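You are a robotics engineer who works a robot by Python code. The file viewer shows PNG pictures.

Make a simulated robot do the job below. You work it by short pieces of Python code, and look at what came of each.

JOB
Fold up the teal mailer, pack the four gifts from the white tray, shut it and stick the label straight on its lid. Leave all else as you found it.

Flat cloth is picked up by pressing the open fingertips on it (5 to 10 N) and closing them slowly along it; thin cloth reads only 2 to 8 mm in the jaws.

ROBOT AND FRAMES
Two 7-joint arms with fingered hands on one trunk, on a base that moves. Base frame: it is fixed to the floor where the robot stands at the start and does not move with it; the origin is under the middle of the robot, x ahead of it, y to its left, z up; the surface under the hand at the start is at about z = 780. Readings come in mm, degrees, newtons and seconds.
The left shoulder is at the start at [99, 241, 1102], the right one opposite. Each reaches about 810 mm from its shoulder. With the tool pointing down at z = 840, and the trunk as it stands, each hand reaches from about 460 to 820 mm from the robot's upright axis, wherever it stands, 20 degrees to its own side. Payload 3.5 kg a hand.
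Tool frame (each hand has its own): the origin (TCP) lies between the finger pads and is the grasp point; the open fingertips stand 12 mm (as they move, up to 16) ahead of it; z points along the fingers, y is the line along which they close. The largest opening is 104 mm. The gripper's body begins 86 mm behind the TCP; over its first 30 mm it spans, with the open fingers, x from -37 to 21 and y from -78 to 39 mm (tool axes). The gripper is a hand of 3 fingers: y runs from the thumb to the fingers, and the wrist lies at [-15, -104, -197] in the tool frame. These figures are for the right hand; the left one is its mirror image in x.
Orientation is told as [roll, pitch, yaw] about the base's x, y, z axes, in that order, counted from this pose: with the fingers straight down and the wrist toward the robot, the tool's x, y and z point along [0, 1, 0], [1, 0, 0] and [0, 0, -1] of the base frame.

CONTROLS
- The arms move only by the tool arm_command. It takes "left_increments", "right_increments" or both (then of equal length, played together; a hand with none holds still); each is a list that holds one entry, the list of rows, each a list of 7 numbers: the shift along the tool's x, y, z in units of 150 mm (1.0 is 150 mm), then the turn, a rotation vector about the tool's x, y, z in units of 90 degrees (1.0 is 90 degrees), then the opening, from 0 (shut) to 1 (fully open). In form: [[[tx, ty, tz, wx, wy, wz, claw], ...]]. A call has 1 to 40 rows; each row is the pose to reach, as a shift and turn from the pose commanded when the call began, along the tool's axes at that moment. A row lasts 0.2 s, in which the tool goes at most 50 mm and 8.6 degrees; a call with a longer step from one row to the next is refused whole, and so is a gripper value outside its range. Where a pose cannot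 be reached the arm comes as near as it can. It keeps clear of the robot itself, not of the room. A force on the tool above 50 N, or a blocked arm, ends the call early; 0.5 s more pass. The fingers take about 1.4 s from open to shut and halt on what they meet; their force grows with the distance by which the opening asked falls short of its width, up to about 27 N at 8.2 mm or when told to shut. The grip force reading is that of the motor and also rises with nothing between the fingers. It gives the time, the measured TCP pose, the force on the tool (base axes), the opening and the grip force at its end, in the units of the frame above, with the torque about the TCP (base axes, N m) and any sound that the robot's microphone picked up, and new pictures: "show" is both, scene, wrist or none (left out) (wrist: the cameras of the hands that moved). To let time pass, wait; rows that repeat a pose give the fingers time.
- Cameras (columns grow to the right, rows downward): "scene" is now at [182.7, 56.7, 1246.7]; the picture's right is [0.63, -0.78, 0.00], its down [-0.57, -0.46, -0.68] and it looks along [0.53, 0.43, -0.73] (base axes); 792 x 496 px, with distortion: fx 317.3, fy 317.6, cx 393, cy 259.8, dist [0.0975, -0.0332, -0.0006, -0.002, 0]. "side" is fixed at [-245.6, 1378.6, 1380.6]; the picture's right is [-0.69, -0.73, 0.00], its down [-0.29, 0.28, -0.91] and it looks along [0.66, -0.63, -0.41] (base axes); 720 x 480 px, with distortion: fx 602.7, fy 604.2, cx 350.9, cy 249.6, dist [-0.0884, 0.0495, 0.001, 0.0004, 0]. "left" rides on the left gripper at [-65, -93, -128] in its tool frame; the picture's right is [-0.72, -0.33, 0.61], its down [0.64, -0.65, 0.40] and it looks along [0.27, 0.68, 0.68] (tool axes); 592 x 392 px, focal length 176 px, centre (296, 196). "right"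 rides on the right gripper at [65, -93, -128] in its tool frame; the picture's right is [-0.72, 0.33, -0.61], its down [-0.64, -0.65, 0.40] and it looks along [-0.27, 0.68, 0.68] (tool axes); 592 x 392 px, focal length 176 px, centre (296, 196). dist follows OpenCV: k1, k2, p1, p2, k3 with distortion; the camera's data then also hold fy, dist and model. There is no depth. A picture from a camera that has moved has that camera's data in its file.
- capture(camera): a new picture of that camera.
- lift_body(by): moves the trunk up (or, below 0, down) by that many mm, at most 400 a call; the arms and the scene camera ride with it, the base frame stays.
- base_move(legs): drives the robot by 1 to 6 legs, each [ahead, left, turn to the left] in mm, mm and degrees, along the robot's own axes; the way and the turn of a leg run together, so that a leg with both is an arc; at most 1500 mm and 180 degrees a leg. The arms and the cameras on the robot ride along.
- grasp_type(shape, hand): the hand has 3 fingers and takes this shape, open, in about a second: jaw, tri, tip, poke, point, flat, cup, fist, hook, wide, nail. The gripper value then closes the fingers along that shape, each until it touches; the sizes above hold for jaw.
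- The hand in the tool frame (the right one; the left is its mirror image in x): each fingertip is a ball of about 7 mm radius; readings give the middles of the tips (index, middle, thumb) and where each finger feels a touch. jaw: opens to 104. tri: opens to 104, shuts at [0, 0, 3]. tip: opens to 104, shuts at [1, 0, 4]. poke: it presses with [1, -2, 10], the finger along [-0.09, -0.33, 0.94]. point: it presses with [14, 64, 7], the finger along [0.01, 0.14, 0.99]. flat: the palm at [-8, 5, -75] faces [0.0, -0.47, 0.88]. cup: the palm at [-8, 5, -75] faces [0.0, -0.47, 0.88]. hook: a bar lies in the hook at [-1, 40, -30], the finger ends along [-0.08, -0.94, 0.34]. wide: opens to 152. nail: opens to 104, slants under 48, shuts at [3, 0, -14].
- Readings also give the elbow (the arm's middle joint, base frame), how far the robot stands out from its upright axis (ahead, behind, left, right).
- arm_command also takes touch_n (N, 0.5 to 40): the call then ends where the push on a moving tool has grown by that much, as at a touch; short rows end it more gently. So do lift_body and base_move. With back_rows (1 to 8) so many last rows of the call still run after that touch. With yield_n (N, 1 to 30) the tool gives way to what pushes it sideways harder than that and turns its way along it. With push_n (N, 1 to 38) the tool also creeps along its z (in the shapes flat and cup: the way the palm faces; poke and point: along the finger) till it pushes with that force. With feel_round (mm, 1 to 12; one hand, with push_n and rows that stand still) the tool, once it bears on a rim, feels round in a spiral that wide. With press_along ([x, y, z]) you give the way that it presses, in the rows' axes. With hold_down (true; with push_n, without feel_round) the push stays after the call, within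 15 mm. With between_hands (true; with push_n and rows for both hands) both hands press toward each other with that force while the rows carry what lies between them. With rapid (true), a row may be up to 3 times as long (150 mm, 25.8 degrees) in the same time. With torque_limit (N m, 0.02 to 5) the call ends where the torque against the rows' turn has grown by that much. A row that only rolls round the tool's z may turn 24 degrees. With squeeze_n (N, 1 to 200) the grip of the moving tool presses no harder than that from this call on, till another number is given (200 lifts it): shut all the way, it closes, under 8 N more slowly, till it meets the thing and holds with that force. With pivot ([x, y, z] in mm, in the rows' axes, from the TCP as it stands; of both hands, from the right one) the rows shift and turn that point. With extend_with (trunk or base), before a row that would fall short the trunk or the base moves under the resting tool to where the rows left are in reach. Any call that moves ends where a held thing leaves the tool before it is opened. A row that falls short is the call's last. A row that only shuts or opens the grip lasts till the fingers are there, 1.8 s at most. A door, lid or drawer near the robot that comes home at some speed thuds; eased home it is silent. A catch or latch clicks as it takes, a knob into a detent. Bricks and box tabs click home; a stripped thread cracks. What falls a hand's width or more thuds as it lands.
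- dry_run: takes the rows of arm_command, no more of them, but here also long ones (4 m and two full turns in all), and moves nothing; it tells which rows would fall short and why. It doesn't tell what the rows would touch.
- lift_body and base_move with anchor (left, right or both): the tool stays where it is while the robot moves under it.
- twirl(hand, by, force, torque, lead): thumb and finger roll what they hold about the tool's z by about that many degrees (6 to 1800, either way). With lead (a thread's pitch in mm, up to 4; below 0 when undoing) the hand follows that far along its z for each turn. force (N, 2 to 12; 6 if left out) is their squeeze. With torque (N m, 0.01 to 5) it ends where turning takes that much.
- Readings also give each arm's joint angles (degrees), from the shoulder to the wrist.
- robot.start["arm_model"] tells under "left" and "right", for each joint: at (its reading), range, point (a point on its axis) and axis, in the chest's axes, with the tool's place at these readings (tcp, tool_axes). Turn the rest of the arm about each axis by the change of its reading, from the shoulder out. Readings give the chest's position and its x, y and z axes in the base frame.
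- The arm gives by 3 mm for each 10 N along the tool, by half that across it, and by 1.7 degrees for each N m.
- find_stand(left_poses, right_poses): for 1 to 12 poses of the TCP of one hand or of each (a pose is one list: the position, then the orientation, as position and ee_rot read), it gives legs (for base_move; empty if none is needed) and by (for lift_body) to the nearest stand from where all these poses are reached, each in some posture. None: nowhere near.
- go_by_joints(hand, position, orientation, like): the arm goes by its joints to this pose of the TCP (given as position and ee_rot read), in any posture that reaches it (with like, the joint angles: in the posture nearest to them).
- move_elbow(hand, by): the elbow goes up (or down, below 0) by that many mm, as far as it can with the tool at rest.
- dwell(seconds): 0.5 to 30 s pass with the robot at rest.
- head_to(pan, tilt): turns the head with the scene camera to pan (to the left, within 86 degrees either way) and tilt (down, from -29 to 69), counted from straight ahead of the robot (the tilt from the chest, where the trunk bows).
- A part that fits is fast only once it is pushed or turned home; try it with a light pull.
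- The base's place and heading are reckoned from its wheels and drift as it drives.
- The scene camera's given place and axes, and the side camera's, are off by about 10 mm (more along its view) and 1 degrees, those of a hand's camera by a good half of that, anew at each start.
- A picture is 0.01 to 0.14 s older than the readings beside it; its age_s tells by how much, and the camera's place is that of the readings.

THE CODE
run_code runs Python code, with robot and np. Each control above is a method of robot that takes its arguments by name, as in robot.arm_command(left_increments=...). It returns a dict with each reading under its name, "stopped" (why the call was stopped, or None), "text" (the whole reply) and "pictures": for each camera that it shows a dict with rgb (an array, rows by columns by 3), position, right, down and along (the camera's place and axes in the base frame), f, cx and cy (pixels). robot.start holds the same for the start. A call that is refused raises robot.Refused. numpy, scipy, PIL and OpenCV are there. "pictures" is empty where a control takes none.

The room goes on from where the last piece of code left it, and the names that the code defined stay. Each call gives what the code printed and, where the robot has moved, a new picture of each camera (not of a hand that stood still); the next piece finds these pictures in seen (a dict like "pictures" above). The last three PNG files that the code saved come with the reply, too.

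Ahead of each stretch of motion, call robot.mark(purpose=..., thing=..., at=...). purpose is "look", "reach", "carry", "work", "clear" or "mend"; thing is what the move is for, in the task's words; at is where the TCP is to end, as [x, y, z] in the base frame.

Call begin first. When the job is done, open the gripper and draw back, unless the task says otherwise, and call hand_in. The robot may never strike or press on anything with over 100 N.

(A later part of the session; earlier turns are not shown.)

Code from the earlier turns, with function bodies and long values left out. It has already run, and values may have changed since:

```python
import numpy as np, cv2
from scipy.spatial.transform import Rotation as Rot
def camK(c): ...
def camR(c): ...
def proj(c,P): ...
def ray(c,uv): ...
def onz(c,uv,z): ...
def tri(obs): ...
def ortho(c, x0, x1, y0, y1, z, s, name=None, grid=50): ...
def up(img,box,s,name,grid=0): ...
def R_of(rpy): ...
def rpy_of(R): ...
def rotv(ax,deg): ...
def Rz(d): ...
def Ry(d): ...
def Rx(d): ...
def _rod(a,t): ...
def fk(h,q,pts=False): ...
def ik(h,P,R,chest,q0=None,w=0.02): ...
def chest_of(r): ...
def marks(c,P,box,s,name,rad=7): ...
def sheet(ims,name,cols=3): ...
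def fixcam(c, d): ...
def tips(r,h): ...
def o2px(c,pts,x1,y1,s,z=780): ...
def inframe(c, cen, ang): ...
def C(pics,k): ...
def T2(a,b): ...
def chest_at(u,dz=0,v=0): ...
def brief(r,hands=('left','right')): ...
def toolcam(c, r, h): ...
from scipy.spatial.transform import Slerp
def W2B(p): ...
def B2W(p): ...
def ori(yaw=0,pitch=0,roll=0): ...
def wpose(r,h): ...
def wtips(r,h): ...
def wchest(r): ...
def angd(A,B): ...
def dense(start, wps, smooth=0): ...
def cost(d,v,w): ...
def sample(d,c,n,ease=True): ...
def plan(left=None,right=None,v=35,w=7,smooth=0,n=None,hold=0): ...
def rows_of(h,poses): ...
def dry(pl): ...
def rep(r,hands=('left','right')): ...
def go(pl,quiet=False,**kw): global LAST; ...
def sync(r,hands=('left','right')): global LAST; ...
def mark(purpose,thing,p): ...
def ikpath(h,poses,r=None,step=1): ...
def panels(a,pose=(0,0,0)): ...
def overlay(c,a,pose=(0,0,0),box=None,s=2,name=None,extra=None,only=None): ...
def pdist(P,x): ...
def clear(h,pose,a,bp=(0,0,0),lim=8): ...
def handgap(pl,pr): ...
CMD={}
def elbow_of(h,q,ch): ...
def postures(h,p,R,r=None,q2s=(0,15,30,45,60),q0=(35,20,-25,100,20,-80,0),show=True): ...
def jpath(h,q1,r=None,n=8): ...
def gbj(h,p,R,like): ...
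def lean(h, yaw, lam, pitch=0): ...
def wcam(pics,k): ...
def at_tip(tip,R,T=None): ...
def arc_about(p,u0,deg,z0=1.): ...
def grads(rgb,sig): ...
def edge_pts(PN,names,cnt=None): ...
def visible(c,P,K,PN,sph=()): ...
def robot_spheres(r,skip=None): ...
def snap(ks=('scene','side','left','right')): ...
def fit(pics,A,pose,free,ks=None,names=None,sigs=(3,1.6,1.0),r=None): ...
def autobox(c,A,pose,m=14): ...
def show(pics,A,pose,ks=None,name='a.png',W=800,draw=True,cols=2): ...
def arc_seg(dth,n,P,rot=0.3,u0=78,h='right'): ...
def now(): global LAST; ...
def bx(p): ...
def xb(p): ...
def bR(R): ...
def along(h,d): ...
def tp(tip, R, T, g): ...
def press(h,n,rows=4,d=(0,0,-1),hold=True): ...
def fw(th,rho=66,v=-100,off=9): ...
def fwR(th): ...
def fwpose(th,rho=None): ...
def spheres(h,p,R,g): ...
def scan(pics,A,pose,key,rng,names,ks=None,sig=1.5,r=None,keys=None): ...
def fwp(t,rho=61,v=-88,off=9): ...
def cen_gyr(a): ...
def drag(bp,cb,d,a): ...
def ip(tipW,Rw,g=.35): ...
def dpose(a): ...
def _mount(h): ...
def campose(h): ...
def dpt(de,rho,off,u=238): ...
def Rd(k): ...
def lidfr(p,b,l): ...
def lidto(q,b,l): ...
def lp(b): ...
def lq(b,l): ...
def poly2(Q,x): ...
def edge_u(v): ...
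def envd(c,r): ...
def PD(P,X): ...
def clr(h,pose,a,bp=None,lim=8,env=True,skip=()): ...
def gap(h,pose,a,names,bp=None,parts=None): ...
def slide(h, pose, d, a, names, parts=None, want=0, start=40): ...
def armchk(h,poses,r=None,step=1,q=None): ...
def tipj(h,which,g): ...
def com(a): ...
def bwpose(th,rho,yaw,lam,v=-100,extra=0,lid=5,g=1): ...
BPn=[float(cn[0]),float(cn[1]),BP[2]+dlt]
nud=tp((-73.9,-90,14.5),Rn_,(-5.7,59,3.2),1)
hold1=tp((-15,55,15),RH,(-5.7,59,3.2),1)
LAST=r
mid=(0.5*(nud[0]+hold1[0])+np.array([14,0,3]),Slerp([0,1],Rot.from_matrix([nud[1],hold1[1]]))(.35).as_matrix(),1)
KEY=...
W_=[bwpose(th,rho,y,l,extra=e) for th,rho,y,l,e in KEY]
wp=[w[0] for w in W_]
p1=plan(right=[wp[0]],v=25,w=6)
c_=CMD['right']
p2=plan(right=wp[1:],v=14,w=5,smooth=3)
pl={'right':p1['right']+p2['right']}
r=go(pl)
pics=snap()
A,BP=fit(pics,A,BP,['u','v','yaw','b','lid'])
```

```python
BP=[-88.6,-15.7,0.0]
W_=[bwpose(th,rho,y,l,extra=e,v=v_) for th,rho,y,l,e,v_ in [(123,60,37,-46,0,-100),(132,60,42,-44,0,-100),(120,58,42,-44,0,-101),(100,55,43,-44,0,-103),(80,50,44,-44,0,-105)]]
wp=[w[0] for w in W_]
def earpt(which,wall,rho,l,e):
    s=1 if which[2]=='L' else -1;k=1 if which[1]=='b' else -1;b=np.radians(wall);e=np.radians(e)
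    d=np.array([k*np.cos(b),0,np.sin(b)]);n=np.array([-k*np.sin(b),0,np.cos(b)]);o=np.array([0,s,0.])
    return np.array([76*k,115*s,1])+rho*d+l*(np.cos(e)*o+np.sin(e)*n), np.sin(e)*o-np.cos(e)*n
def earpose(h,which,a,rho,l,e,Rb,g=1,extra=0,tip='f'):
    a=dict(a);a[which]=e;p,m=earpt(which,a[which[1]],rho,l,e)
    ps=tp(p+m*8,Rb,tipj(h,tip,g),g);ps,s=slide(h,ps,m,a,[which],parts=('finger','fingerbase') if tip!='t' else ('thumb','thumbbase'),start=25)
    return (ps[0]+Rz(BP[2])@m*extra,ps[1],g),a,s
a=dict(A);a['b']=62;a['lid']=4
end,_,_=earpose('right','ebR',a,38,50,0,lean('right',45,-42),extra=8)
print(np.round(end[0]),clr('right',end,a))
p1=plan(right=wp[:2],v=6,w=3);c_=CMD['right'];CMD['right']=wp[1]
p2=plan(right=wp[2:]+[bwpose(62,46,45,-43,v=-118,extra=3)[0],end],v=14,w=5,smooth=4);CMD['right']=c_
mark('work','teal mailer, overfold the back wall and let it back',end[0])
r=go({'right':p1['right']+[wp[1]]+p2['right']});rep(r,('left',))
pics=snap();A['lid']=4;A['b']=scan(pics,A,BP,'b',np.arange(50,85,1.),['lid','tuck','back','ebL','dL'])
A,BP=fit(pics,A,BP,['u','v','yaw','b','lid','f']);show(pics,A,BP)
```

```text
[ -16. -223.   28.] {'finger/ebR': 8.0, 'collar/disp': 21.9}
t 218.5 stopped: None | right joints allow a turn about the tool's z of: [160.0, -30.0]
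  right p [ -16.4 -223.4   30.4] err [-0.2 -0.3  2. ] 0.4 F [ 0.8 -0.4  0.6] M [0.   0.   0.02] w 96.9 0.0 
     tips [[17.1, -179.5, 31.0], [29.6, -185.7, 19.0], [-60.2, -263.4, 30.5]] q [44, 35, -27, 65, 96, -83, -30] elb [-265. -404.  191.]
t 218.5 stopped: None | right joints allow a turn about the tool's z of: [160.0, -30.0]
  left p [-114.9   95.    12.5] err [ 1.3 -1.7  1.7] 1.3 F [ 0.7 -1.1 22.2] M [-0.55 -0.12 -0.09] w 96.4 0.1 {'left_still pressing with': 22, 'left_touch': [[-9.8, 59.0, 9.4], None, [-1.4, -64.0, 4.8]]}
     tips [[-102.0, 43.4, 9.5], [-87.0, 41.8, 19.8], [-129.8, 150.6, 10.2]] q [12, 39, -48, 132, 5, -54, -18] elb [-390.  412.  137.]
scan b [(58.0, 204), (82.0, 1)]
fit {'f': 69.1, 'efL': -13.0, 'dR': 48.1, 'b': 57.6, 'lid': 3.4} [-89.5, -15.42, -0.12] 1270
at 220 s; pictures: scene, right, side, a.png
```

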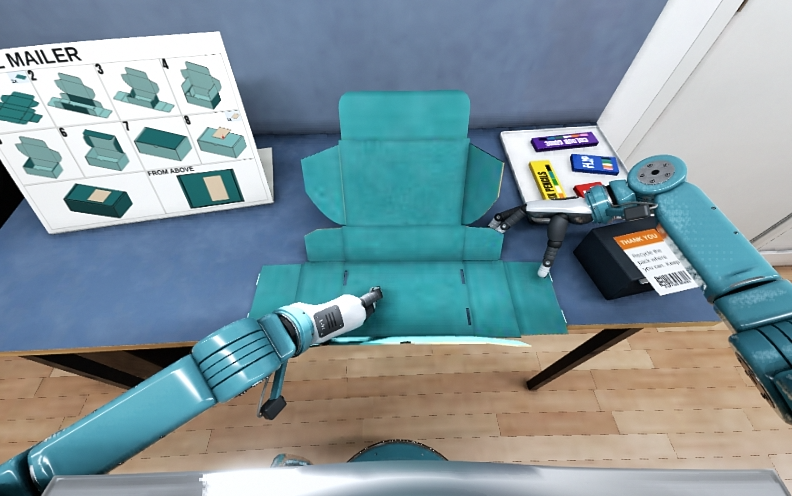

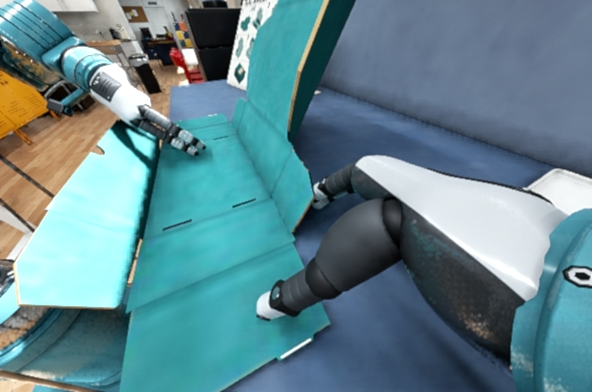

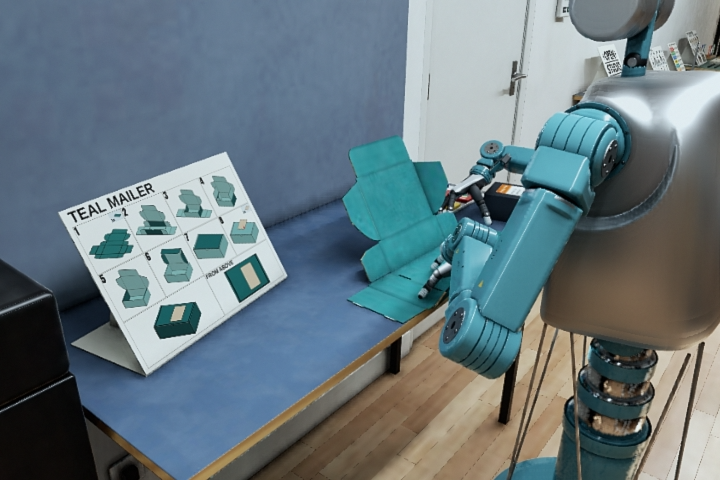

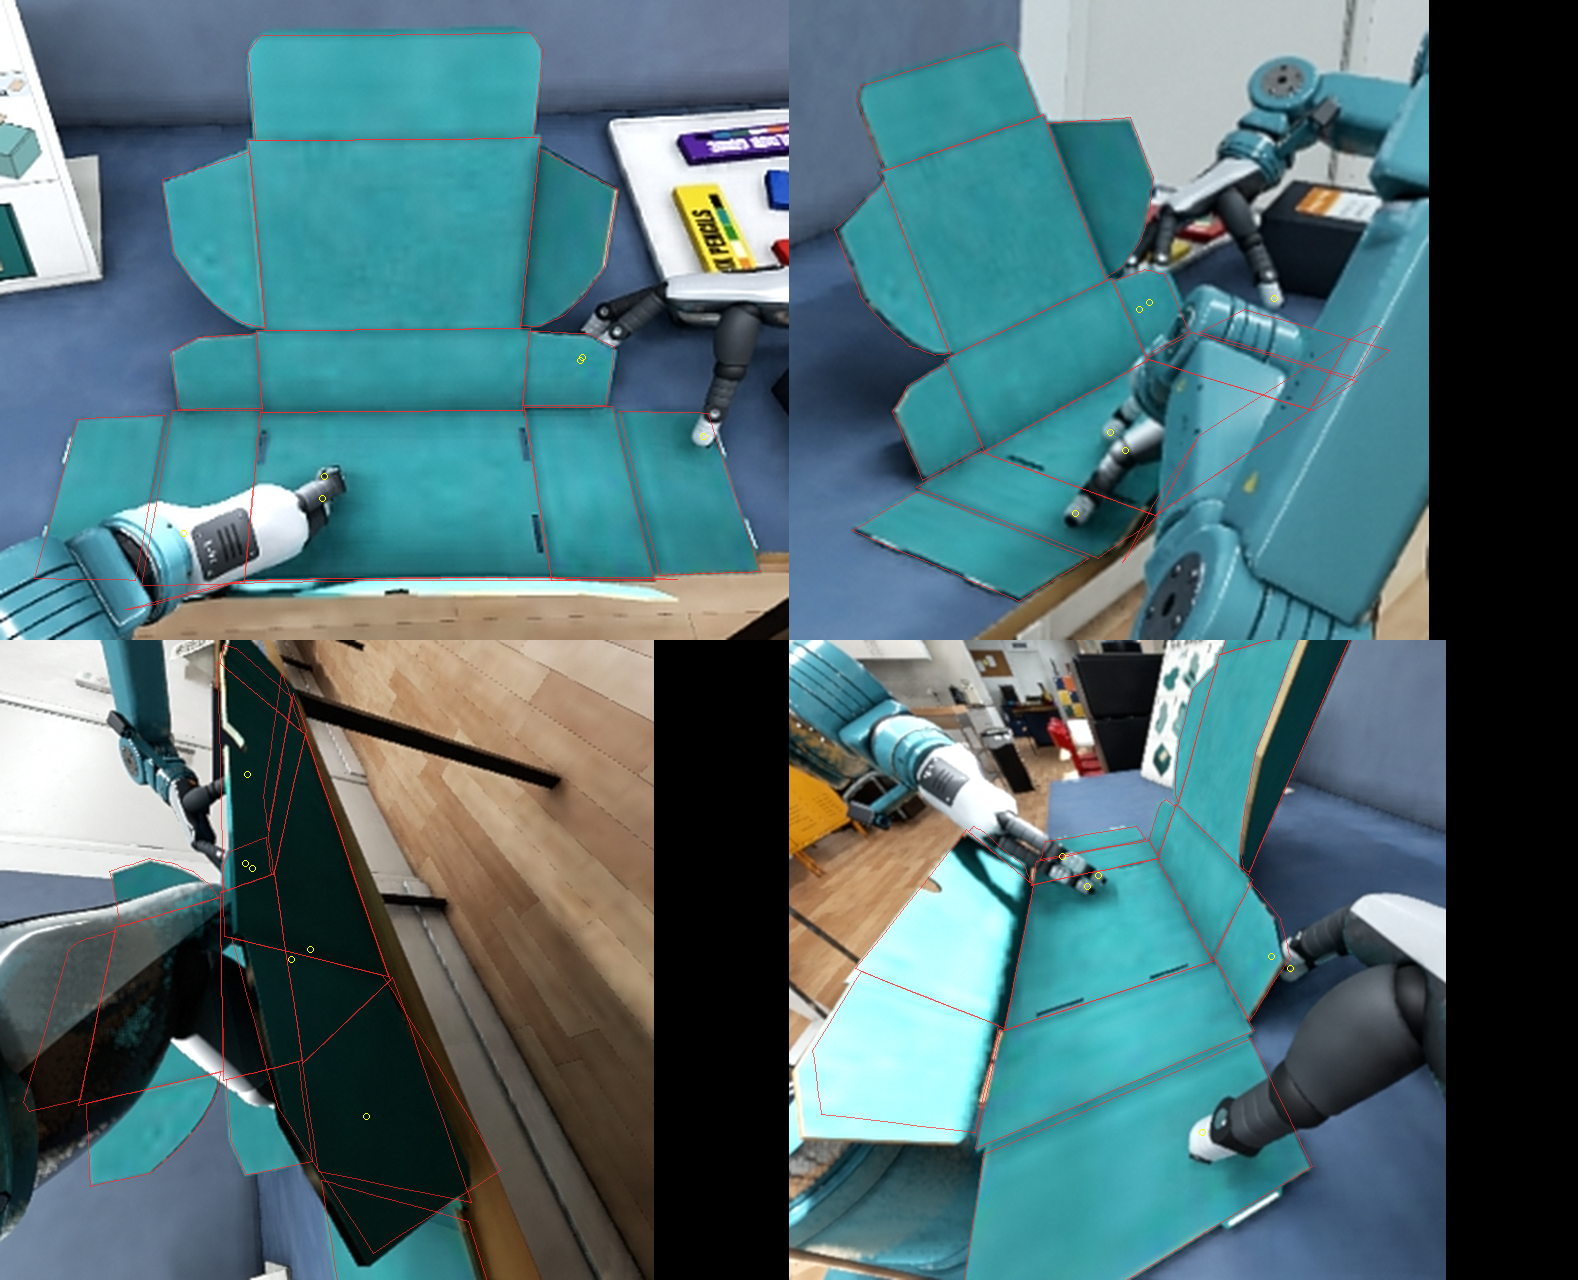

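```python
print(LAST['right_fingertips'])
A['f']=62.;A['efR']=-5.
pics_=pics
print(scan(pics,A,BP,'f',np.arange(52,72,1.),['front'],ks=['right']),scan(pics,A,BP,'efR',np.arange(-16,8,1.),['efR'],ks=['right']))
G=.85
def O(yaw,lam,pitch=0,h='right'): return lean(h,yaw,lam,pitch)
KB=[(0,58,38,50,O(46,-41)),(20,62,34,51,O(48,-38)),(45,64,28,52,O(52,-34)),(70,63,24,52,O(56,-30)),(95,59,21,52,O(60,-26)),(115,57,20,52,O(62,-24)),(132,55,20,52,O(64,-22))]
WB=[]
for e,b,rho,l,Rb in KB:
    a=dict(A);a['b']=b
    ps,a,s=earpose('right','ebR',a,rho,l,e,Rb,g=G);WB.append(ps);print(e,s,np.round(xb(ps[0])),clr('right',ps,a))
print()
KF=[(-8,62,40,52,O(95,30)),(20,66,35,52,O(95,27)),(45,68,28,52,O(97,24)),(70,67,24,52,O(98,22)),(95,63,21,52,O(100,20)),(115,61,20,52,O(100,18)),(132,59,20,52,O(100,16))]
WF=[]
for e,f_,rho,l,Rb in KF:
    a=dict(A);a['f']=f_;a['ebR']=68
    ps,a,s=earpose('right','efR',a,rho,l,e,Rb,g=G);WF.append(ps);print(e,s,np.round(xb(ps[0])),clr('right',ps,a))
armchk('right',WB+WF)
```

```text
[[5.9, 54.7, 4.1], [-12.0, 59.2, 4.2], [2.0, -59.2, 2.1]]
scan f [(64.0, 53)]
scan efR [(-6.0, 14), (7.0, 7)]
64.0 -6.0
0 7.0 [  73. -202.   30.] {'finger/ebR': 0.0, 'fingerbase/ebR': 5.2}
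20 8.1 [  56. -207.   37.] {'finger/ebR': 0.0, 'fingerbase/ebR': 7.8}
45 8.4 [  34. -204.   42.] {'finger/ebR': -0.0, 'fingerbase/ebR': 7.9}
70 6.8 [  19. -189.   47.] {'finger/ebR': -0.0, 'fingerbase/ebR': 5.0}
95 3.6 [  15. -166.   51.] {'finger/ebR': 0.0, 'fingerbase/ebR': 2.5}
115 0.5 [  20. -146.   50.] {'finger/ebR': -0.0, 'fingerbase/ebR': 3.1}
132 3.0 [  26. -134.   48.] {'finger/ebR': -0.0, 'fingerbase/ebR': 4.8}

-8 8.5 [-115. -216.   27.] {'finger/efR': -0.0, 'fingerbase/efR': 3.2}
20 8.6 [ -88. -221.   36.] {'finger/efR': -0.0, 'fingerbase/efR': 0.3}
45 9.3 [ -61. -216.   39.] {'finger/efR': 0.0, 'fingerbase/efR': 0.0}
70 8.6 [ -42. -200.   43.] {'finger/efR': 0.0, 'fingerbase/efR': 0.0}
95 4.9 [ -33. -175.   46.] {'finger/efR': -0.0, 'fingerbase/efR': -0.0}
115 4.0 [ -35. -155.   47.] {'finger/efR': -0.0, 'fingerbase/efR': -0.0}
132 4.8 [ -40. -141.   45.] {'finger/efR': -0.0, 'fingerbase/efR': 2.2}
0 [ -16. -218.   30.] [ 43  34 -27  66  95 -82 -29] 0.0 elb [-267. -402.  192.] wr [  12. -391.  169.] env 45 disp
1 [ -34. -223.   37.] [ 40  38 -27  75  94 -82 -28] 0.0 elb [-284. -417.  191.] wr [  -5. -389.  183.] env 59 disp
2 [ -56. -219.   42.] [ 37  41 -27  84  93 -81 -27] 0.0 elb [-299. -429.  192.] wr [ -24. -377.  197.] env 72 disp
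3 [ -71. -205.   47.] [ 36  42 -28  91  91 -80 -25] 0.0 elb [-305. -433.  191.] wr [ -37. -354.  210.] env 82 disp
4 [ -75. -182.   51.] [ 37  40 -30  95  87 -80 -24] 0.0 elb [-298. -426.  189.] wr [ -40. -322.  221.] env 91 disp
5 [ -70. -161.   50.] [ 39  38 -32  96  84 -80 -24] 0.0 elb [-288. -414.  185.] wr [ -37. -298.  224.] env 95 disp
6 [ -63. -150.   48.] [ 41  36 -34  95  82 -80 -25] 0.0 elb [-279. -405.  185.] wr [ -30. -282.  225.] env 96 disp
7 [-205. -231.   27.] [ 13  87 -54 139  47 -16 -44] 0.0 elb [-414. -542.  351.] wr [-281. -342.  206.] env 166 label
8 [-178. -236.   36.] [ 20  84 -52 135  70 -24 -60] 0.0 elb [-407. -540.  341.] wr [-245. -347.  219.] env 149 label
9 [-151. -231.   39.] [ 26  78 -50 130  81 -35 -67] 0.0 elb [-391. -532.  313.] wr [-205. -343.  225.] env 134 label
10 [-132. -215.   43.] [ 32  71 -50 127  82 -43 -66] 0.0 elb [-371. -521.  288.] wr [-177. -327.  231.] env 133 disp
11 [-123. -190.   46.] [ 37  65 -51 125  80 -50 -63] 0.0 elb [-348. -505.  265.] wr [-157. -302.  237.] env 139 disp
12 [-124. -171.   47.] [ 39  61 -52 125  77 -54 -58] 0.0 elb [-335. -494.  251.] wr [-152. -282.  239.] env 147 disp
13 [-130. -156.   45.] [ 40  58 -53 125  76 -56 -54] 0.0 elb [-326. -485.  243.] wr [-151. -266.  239.] env 150 disp
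at 220 s; pictures: none, as the robot has not moved
```

```python
def seq(h,parts):
    # parts: list of (waypoints, v, w, smooth, hold)
    c_=CMD[h];out=[]
    for wp,v,w,sm,hd in parts:
        p=plan(**{h:wp},v=v,w=w,smooth=sm,hold=hd)[h];out+=p;CMD[h]=p[-1]
    CMD[h]=c_;return out
def fp(tip,Rb,g,h='right',t='f'): return tp(tip,Rb,tipj(h,t,g),g)
A['f']=63.;A['efR']=-6.
a=dict(A);a['ebR']=70
FS,_,_=earpose('right','efR',a,40,52,-6,O(80,18),g=G,extra=7)
back=[WB[5],WB[4],earpose('right','ebR',dict(A,b=60),24,52,70,O(60,-24),g=G,extra=3)[0],fp((5,-178,46),O(66,-12),G),fp((-60,-208,42),O(74,4),G),fp((-112,-208,36),O(80,16),G),FS]
ps=seq('right',[(WB,13,5,3,0),(back,26,7,6,0)])
print(len(ps));
for p in ps[-10:]:print(np.round(xb(p[0])),clr('right',p,a,lim=6))
armchk('right',ps,step=4);dry({'right':ps})
mark('work','teal mailer, fold the back right ear in',WB[-1][0])
r=go({'right':ps});rep(r,('left',));print(r['right_fingertips'])
pics=snap();A['b']=scan(pics,A,BP,'b',np.arange(48,75,1.),['lid','tuck','back','ebL','dL'])
A['ebR']=scan(pics,A,BP,'ebR',np.arange(30,100,2.),['ebR'])
A,BP=fit(pics,A,BP,['u','v','yaw','b','ebR']);show(pics,A,BP)
```

```text
24
[  21. -195.   48.] {'finger/ebR': 2.2, 'fingerbase/ebR': 2.2}
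[   2. -210.   49.] {}
[ -19. -225.   50.] {}
[ -41. -237.   48.] {}
[ -63. -249.   47.] {}
[ -87. -257.   44.] {}
[-110. -258.   41.] {}
[-128. -247.   35.] {'finger/efR': 0.0}
[-134. -224.   27.] {'finger/efR': 2.1, 'fingerbase/efR': 3.3}
[-138. -214.   24.] {}
0 [ -16. -221.   29.] [ 43  34 -27  66  95 -82 -30] 0.0 elb [-267. -403.  192.] wr [  12. -395.  167.] env 43 disp
4 [ -57. -218.   42.] [ 37  41 -27  84  93 -81 -27] 0.0 elb [-299. -429.  191.] wr [ -25. -376.  198.] env 73 disp
8 [ -74. -177.   51.] [ 37  40 -31  96  87 -80 -24] 0.0 elb [-296. -424.  188.] wr [ -40. -317.  222.] env 92 disp
12 [ -70. -162.   50.] [ 39  38 -32  96  84 -80 -24] 0.0 elb [-288. -414.  186.] wr [ -36. -298.  224.] env 95 disp
16 [-109. -240.   50.] [ 26  53 -24 110  86 -75 -34] 0.0 elb [-354. -476.  213.] wr [-101. -358.  240.] env 117 disp
20 [-200. -273.   41.] [-27  64  10 136  75 -52 -53] 0.0 elb [-486. -515.  270.] wr [-249. -370.  236.] env 159 label
22 [-224. -240.   27.] [-30  57   5 141  63 -50 -54] 5.8 elb [-512. -496.  246.] wr [-282. -340.  216.] env 174 label
23 [-228. -229.   24.] [-28  56   1 141  60 -50 -54] 8.9 elb [-512. -492.  238.] wr [-284. -331.  209.] env 174 label
DRY 24 rows: every row is in reach
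right fingertips at the last pose, as now bent (base frame): [[381.0, 182.0, 799.0], [397.0, 184.0, 804.0], [377.0, 68.0, 803.0]]
t 227.5 stopped: None | right joints allow a turn about the tool's z of: [0.0, -190.0]
  right p [-227.9 -229.4   24.9] err [-0.2 -0.6  1.3] 0.3 F [-1.1 -4.3  1.2] M [ 0.18 -0.08 -0.03] w 85.5 0.1 {'right_touch': [[2.9, 47.6, -16.5], [-6.2, 59.7, -11.2], None]}
     tips [[-224.9, -179.0, 18.6], [-207.7, -185.6, 25.2], [-236.0, -281.0, 21.5]] q [-12, 84, -27, 144, 38, -28, -18] elb [-424. -541.  339.]
t 227.5 stopped: None | right joints allow a turn about the tool's z of: [0.0, -190.0]
  left p [-115.1   94.9   12.4] err [ 1.1 -1.8  1.6] 1.3 F [ 0.4  1.1 22. ] M [-0.5  -0.1  -0.11] w 96.5 0.0 {'left_still pressing with': 22, 'left_touch': [[-9.9, 57.6, 9.6], None, [-2.6, -63.8, 4.9]]}
     tips [[-101.6, 42.6, 9.6], [-87.2, 41.8, 19.7], [-130.0, 150.5, 10.1]] q [12, 39, -48, 133, 5, -55, -18] elb [-395.  411.  136.]
[[7.7, 50.1, 4.4], [-11.5, 46.7, 3.7], [-0.1, -52.2, 3.3]]
scan b [(49.0, 168), (74.0, -12)]
scan ebR [(68.0, 35), (60.0, 35), (96.0, 20)]
fit {'f': 63.0, 'efL': -13.0, 'dR': 48.1, 'b': 49.3, 'lid': 3.4, 'efR': -6.0, 'ebR': 65.1} [-88.05, -14.51, -0.33] 1035
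at 229 s; pictures: scene, right, side, a.png
```

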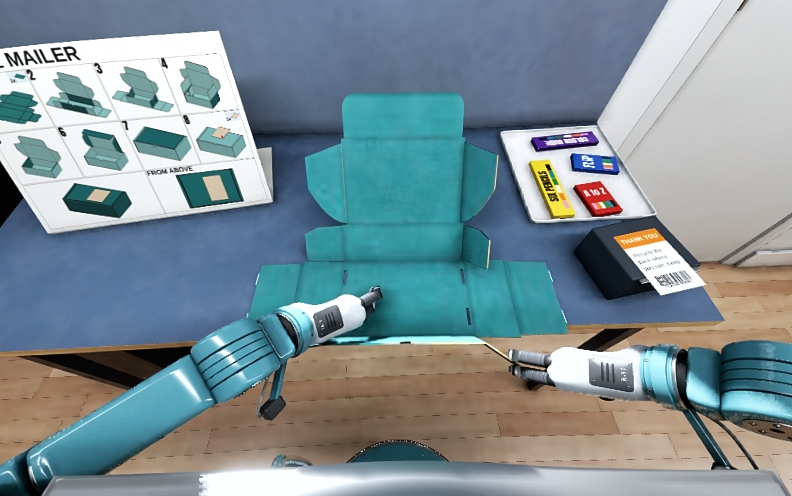

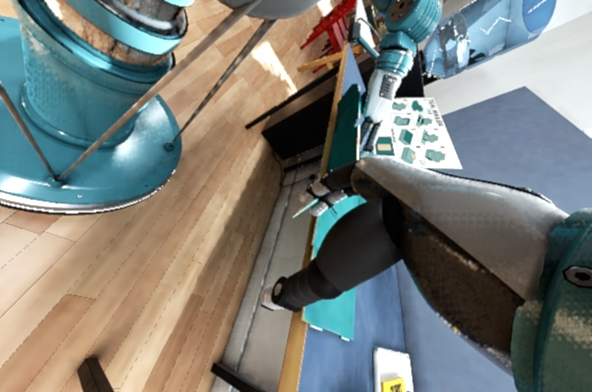

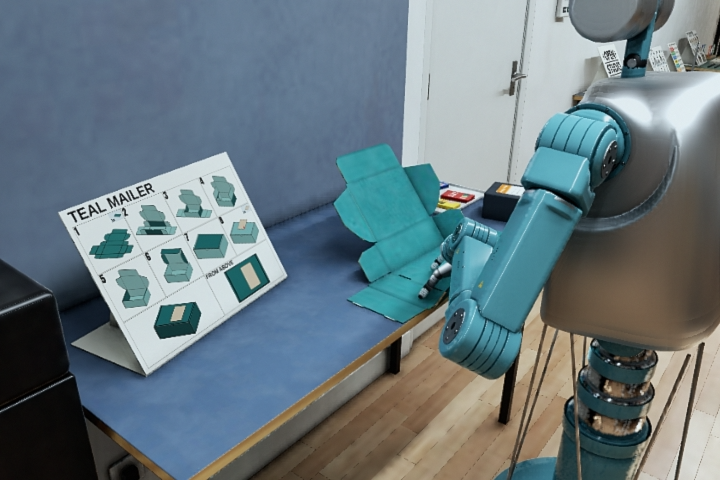

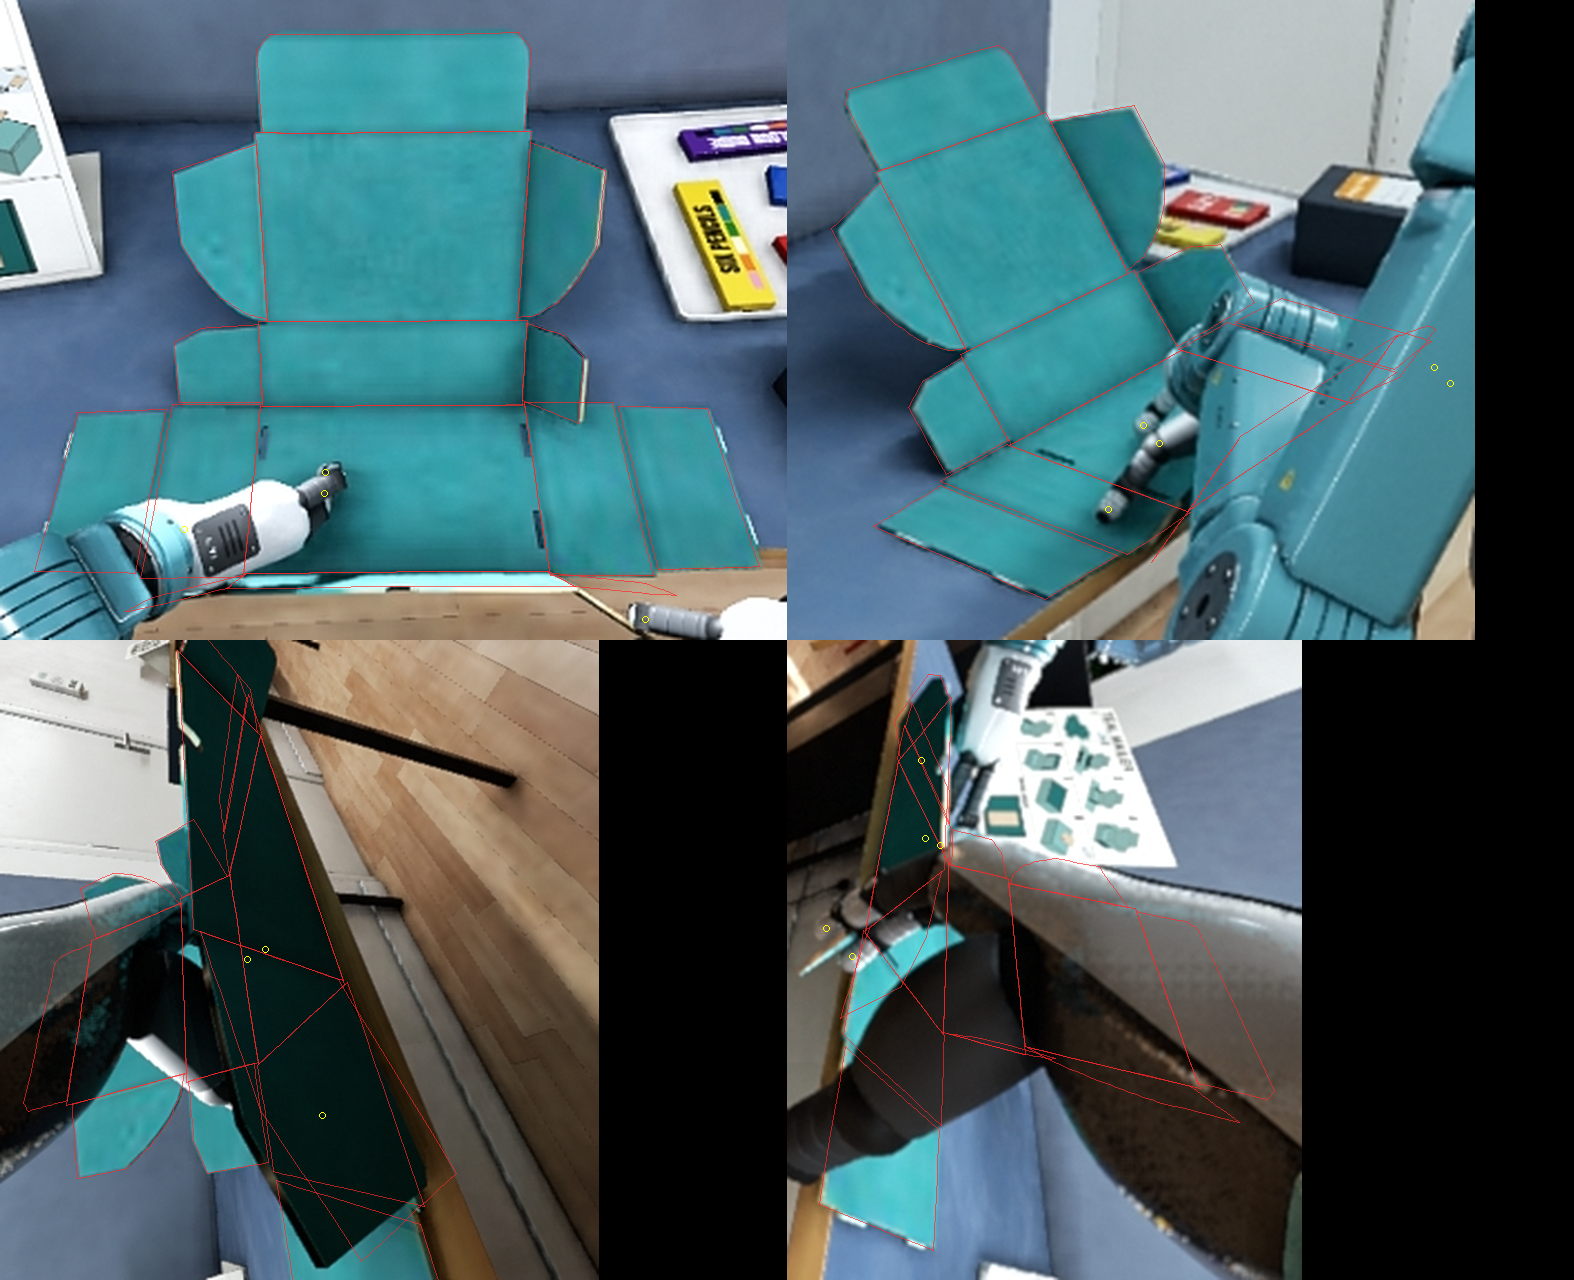

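```python
BP=[-88.8,-15.1,-0.2]
A['efR']=-20.;A['f']=62.
def chk(h,ps,a,lim=3,skip=()):
    for i,p in enumerate(ps):
        c=clr(h,p,a(i) if callable(a) else a,lim=lim,skip=skip)
        if c:print(' ',i,np.round(xb(p[0])),c)
print('now',xb(wtips(LAST,'right')))
KF=[(-20,62,42,54,O(84,8),5),(0,65,40,54,O(86,10),0),(22,68,35,53,O(90,14),0),(45,68,28,52,O(94,18),0),(70,66,23,52,O(98,20),0),(95,63,20,52,O(100,20),0),(112,61,18,52,O(100,19),0),(126,60,18,52,O(100,18),0)]
WF=[]
for e,f_,rho,l,Rb,ex in KF:
    a=dict(A);a['f']=f_
    ps,a,s=earpose('right','efR',a,rho,l,e,Rb,g=G,extra=ex);WF.append(ps);print(e,s,np.round(xb(ps[0])),clr('right',ps,a))
c0=CMD['right']
out1=(c0[0]+[-8,-20,2],bR(O(81,14)),G);out2=(c0[0]+[-15,-36,5],bR(O(83,9)),G)
out3=(WF[0][0]+[-3,-22,2],WF[0][1],G)
pa=seq('right',[([out1,out2,out3,WF[0]],10,4,2,0)])
chk('right',pa,A,lim=6)
armchk('right',pa+WF,step=3);dry({'right':pa+WF})
```

```text
now [[-135.53091502 -164.3737284    18.60875029]
 [-118.34349735 -170.88426643   25.15822113]
 [-146.28019833 -266.37046282   21.51719944]]
-20 18.7 [-147. -206.   19.] {'finger/efR': 4.9, 'fingerbase/efR': 4.9}
0 18.7 [-124. -220.   29.] {'finger/efR': 0.0, 'fingerbase/efR': 0.0}
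22 15.6 [ -94. -224.   36.] {'finger/efR': 0.0, 'fingerbase/efR': 0.0}
45 12.6 [ -66. -218.   38.] {'finger/efR': 0.0, 'fingerbase/efR': 0.0}
70 9.4 [ -43. -201.   42.] {'finger/efR': -0.0, 'fingerbase/efR': -0.0}
95 4.9 [ -33. -175.   46.] {'finger/efR': -0.0, 'fingerbase/efR': -0.0}
112 4.1 [ -33. -158.   45.] {'finger/efR': -0.0, 'fingerbase/efR': -0.0}
126 4.1 [ -37. -146.   44.] {'finger/efR': -0.0, 'fingerbase/efR': 0.3}
  0 [-140. -220.   24.] {'finger/efR': -5.1, 'fingerbase/efR': -1.4}
  1 [-143. -228.   25.] {'finger/efR': -4.1, 'fingerbase/efR': 3.6}
  2 [-147. -237.   26.] {'finger/efR': -2.0}
  3 [-151. -245.   28.] {'finger/efR': 4.9}
  5 [-151. -237.   24.] {'finger/efR': 2.4}
  6 [-150. -228.   21.] {'finger/efR': 2.9, 'fingerbase/efR': 5.4}
  7 [-148. -219.   20.] {'finger/efR': 3.4, 'fingerbase/efR': 3.4}
  8 [-147. -210.   19.] {'finger/efR': 3.9, 'fingerbase/efR': 3.9}
  9 [-147. -206.   19.] {'finger/efR': 4.9, 'fingerbase/efR': 4.9}
0 [-230. -234.   24.] [ -8  86 -30 141  48 -25 -26] 8.7 elb [-421. -541.  344.] wr [-283. -337.  211.] env 172 label
1 [-233. -242.   25.] [ -8  89 -31 141  51 -23 -26] 5.8 elb [-416. -543.  360.] wr [-282. -344.  215.] env 172 label
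3 [-240. -259.   28.] [-10  95 -29 140  66 -19 -37] 0.0 elb [-406. -543.  391.] wr [-276. -359.  224.] env 170 label
6 [-239. -242.   21.] [ -7  85 -26 139  72 -32 -43] 0.0 elb [-420. -541.  342.] wr [-263. -345.  218.] env 161 label
9 [-236. -220.   19.] [ -3  76 -27 140  66 -41 -39] 0.0 elb [-427. -532.  299.] wr [-260. -323.  216.] env 165 label
12 [-184. -239.   36.] [  4  76 -25 133  79 -45 -56] 0.0 elb [-415. -531.  296.] wr [-217. -344.  231.] env 145 label
15 [-122. -190.   46.] [ 24  57 -33 125  77 -60 -65] 0.0 elb [-366. -488.  222.] wr [-157. -302.  236.] env 139 disp
17 [-126. -161.   44.] [ 27  52 -37 126  72 -64 -58] 0.0 elb [-350. -469.  203.] wr [-154. -271.  236.] env 143 label
DRY 18 rows: every row is in reach
right fingertips at the last pose, as now bent (base frame): [[456.0, 254.0, 819.0], [474.0, 257.0, 825.0], [490.0, 155.0, 822.0]]
at 231 s; pictures: scene, side
```

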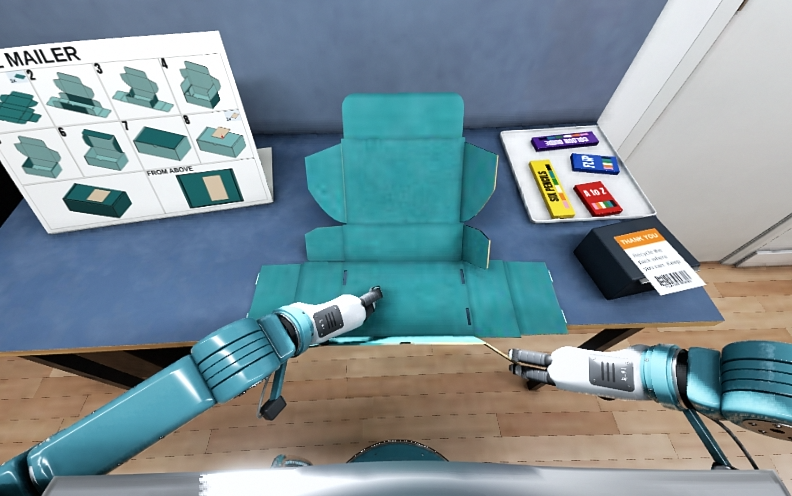

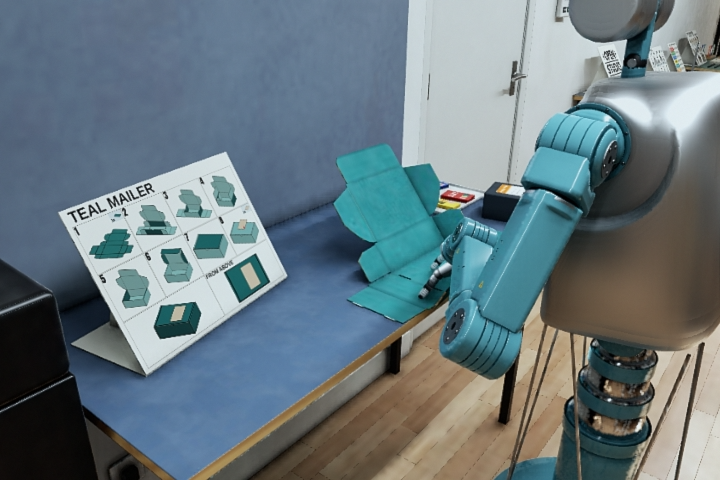

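```python
mark('mend','teal mailer, free the front right ear from between the fingers',out2[0]+[0,-8,0])
o2=(c0[0]+[-14,-46,3],bR(O(83,8)),G)
r=go({'right':seq('right',[([(c0[0]+[-7,-22,1],bR(O(81,14)),G),o2],12,4,2,0)])})
pics=snap();A['f']=scan(pics,A,BP,'f',np.arange(46,72,1.),['front'],ks=['right','left','scene'])
A['efR']=scan(pics,A,BP,'efR',np.arange(-44,8,2.),['efR'],ks=['right','scene']);show(pics,A,BP)
```

```text
t 233.5 stopped: None | right joints allow a turn about the tool's z of: [0.0, -180.0]
  right p [-242.7 -275.1   26.9] err [-1.1 -0.3  0.3] 0.2 F [-0.2 -0.5  0.5] M [ 0.06 -0.01 -0.05] w 87.0 0.0 
     tips [[-242.4, -223.8, 22.0], [-229.1, -224.6, 24.5], [-248.5, -327.0, 23.7]] q [-15, 100, -25, 136, 86, -17, -54] elb [-397. -541.  415.]
scan f [(64.0, 124), (46.0, 60)]
scan efR [(-10.0, 18), (0.0, 17), (-22.0, 17), (-40.0, 9)]
at 235 s; pictures: scene, right, side, a.png
```

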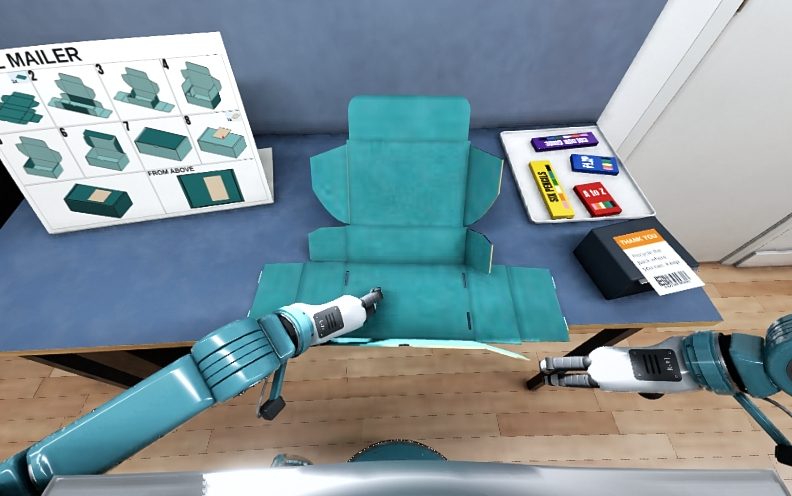

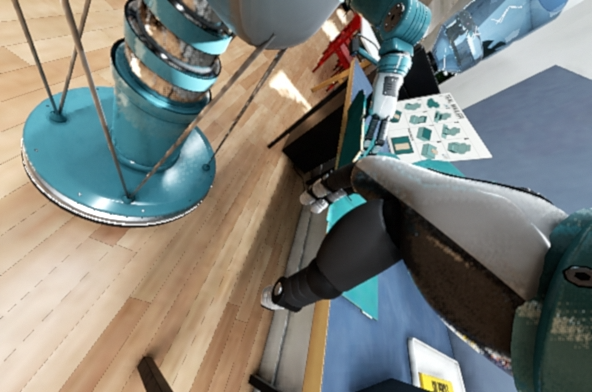

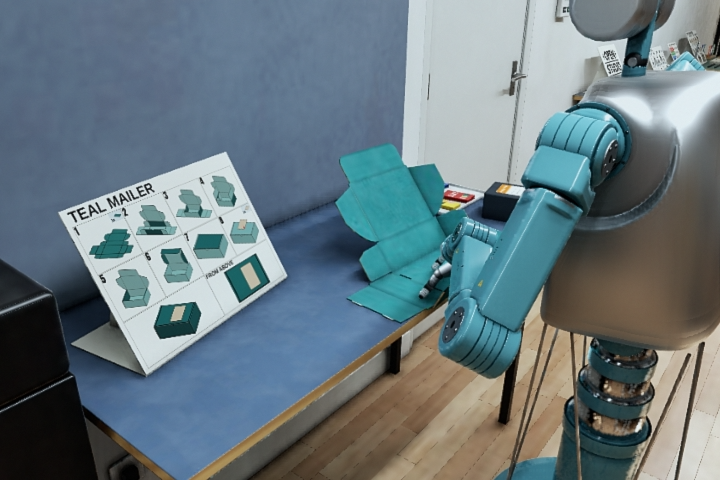

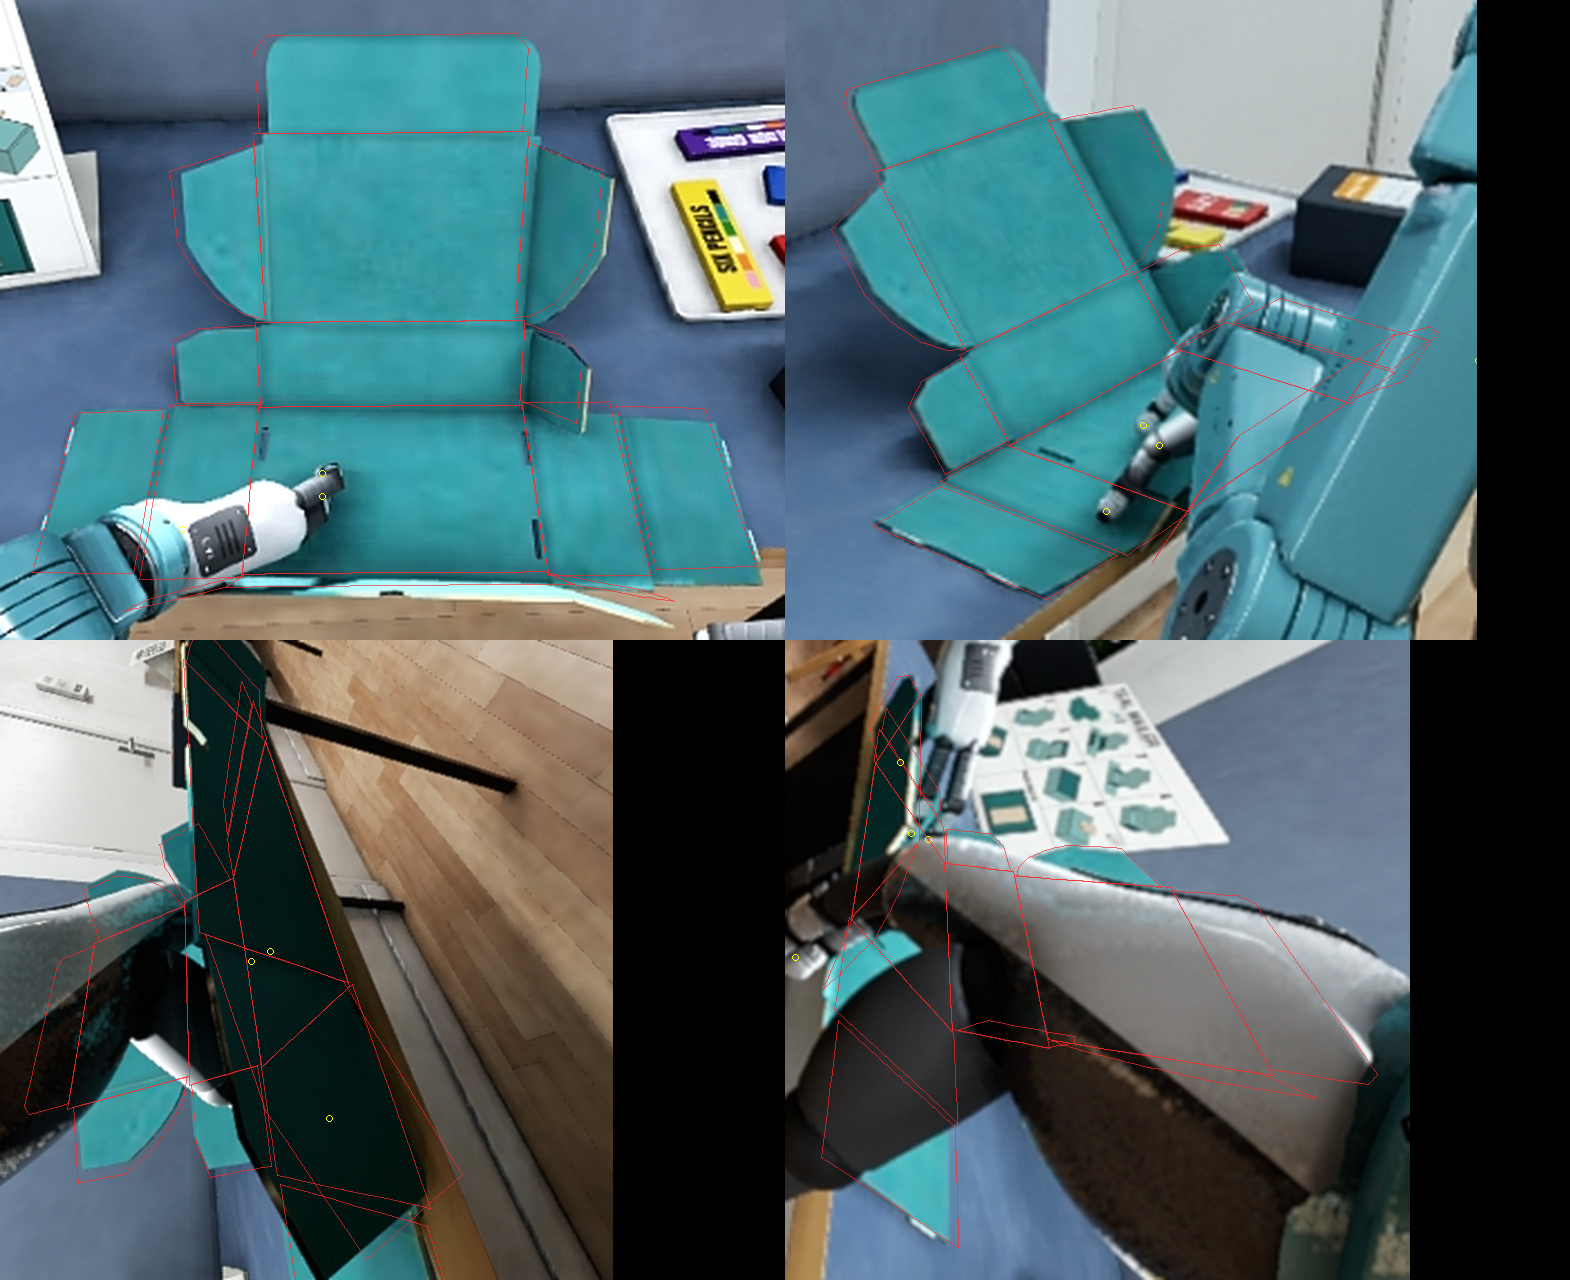

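```python
A,BP=fit(pics,A,[-93,-16,-2.2],['u','v','yaw','b','ebR'],ks=['scene','side','right'],names=['base','oL','iL','oR','iR','back','lid','tuck','ebL','ebR','dL','dR'])
A['f']=scan(pics,A,BP,'f',np.arange(46,72,1.),['front'],ks=['right','scene'])
cs=wcam(pics,'scene')
ims=[]
for f_,e in ((60,-20),(56,-22),(62,-26)):
    ims.append(overlay(cs,dict(A,f=f_,efR=e),BP,(380,310,600,400),5,only=['front','efR','iR','oR'],extra=wtips(LAST,'right')))
ims.append(overlay(wcam(pics,'left'),dict(A,f=60,efR=-20),BP,(180,0,440,390),1.5,only=['front','efR','efL']))
sheet(ims,'a.png',1)
```

```text
fit {'f': 64.0, 'efL': -13.0, 'dR': 48.1, 'b': 48.8, 'lid': 3.4, 'efR': -10.0, 'ebR': 66.9} [-94.24, -16.1, -2.05] 659
scan f [(61.0, 104), (70.0, 100), (46.0, 67)]
at 235 s; pictures: none, as the robot has not moved
```

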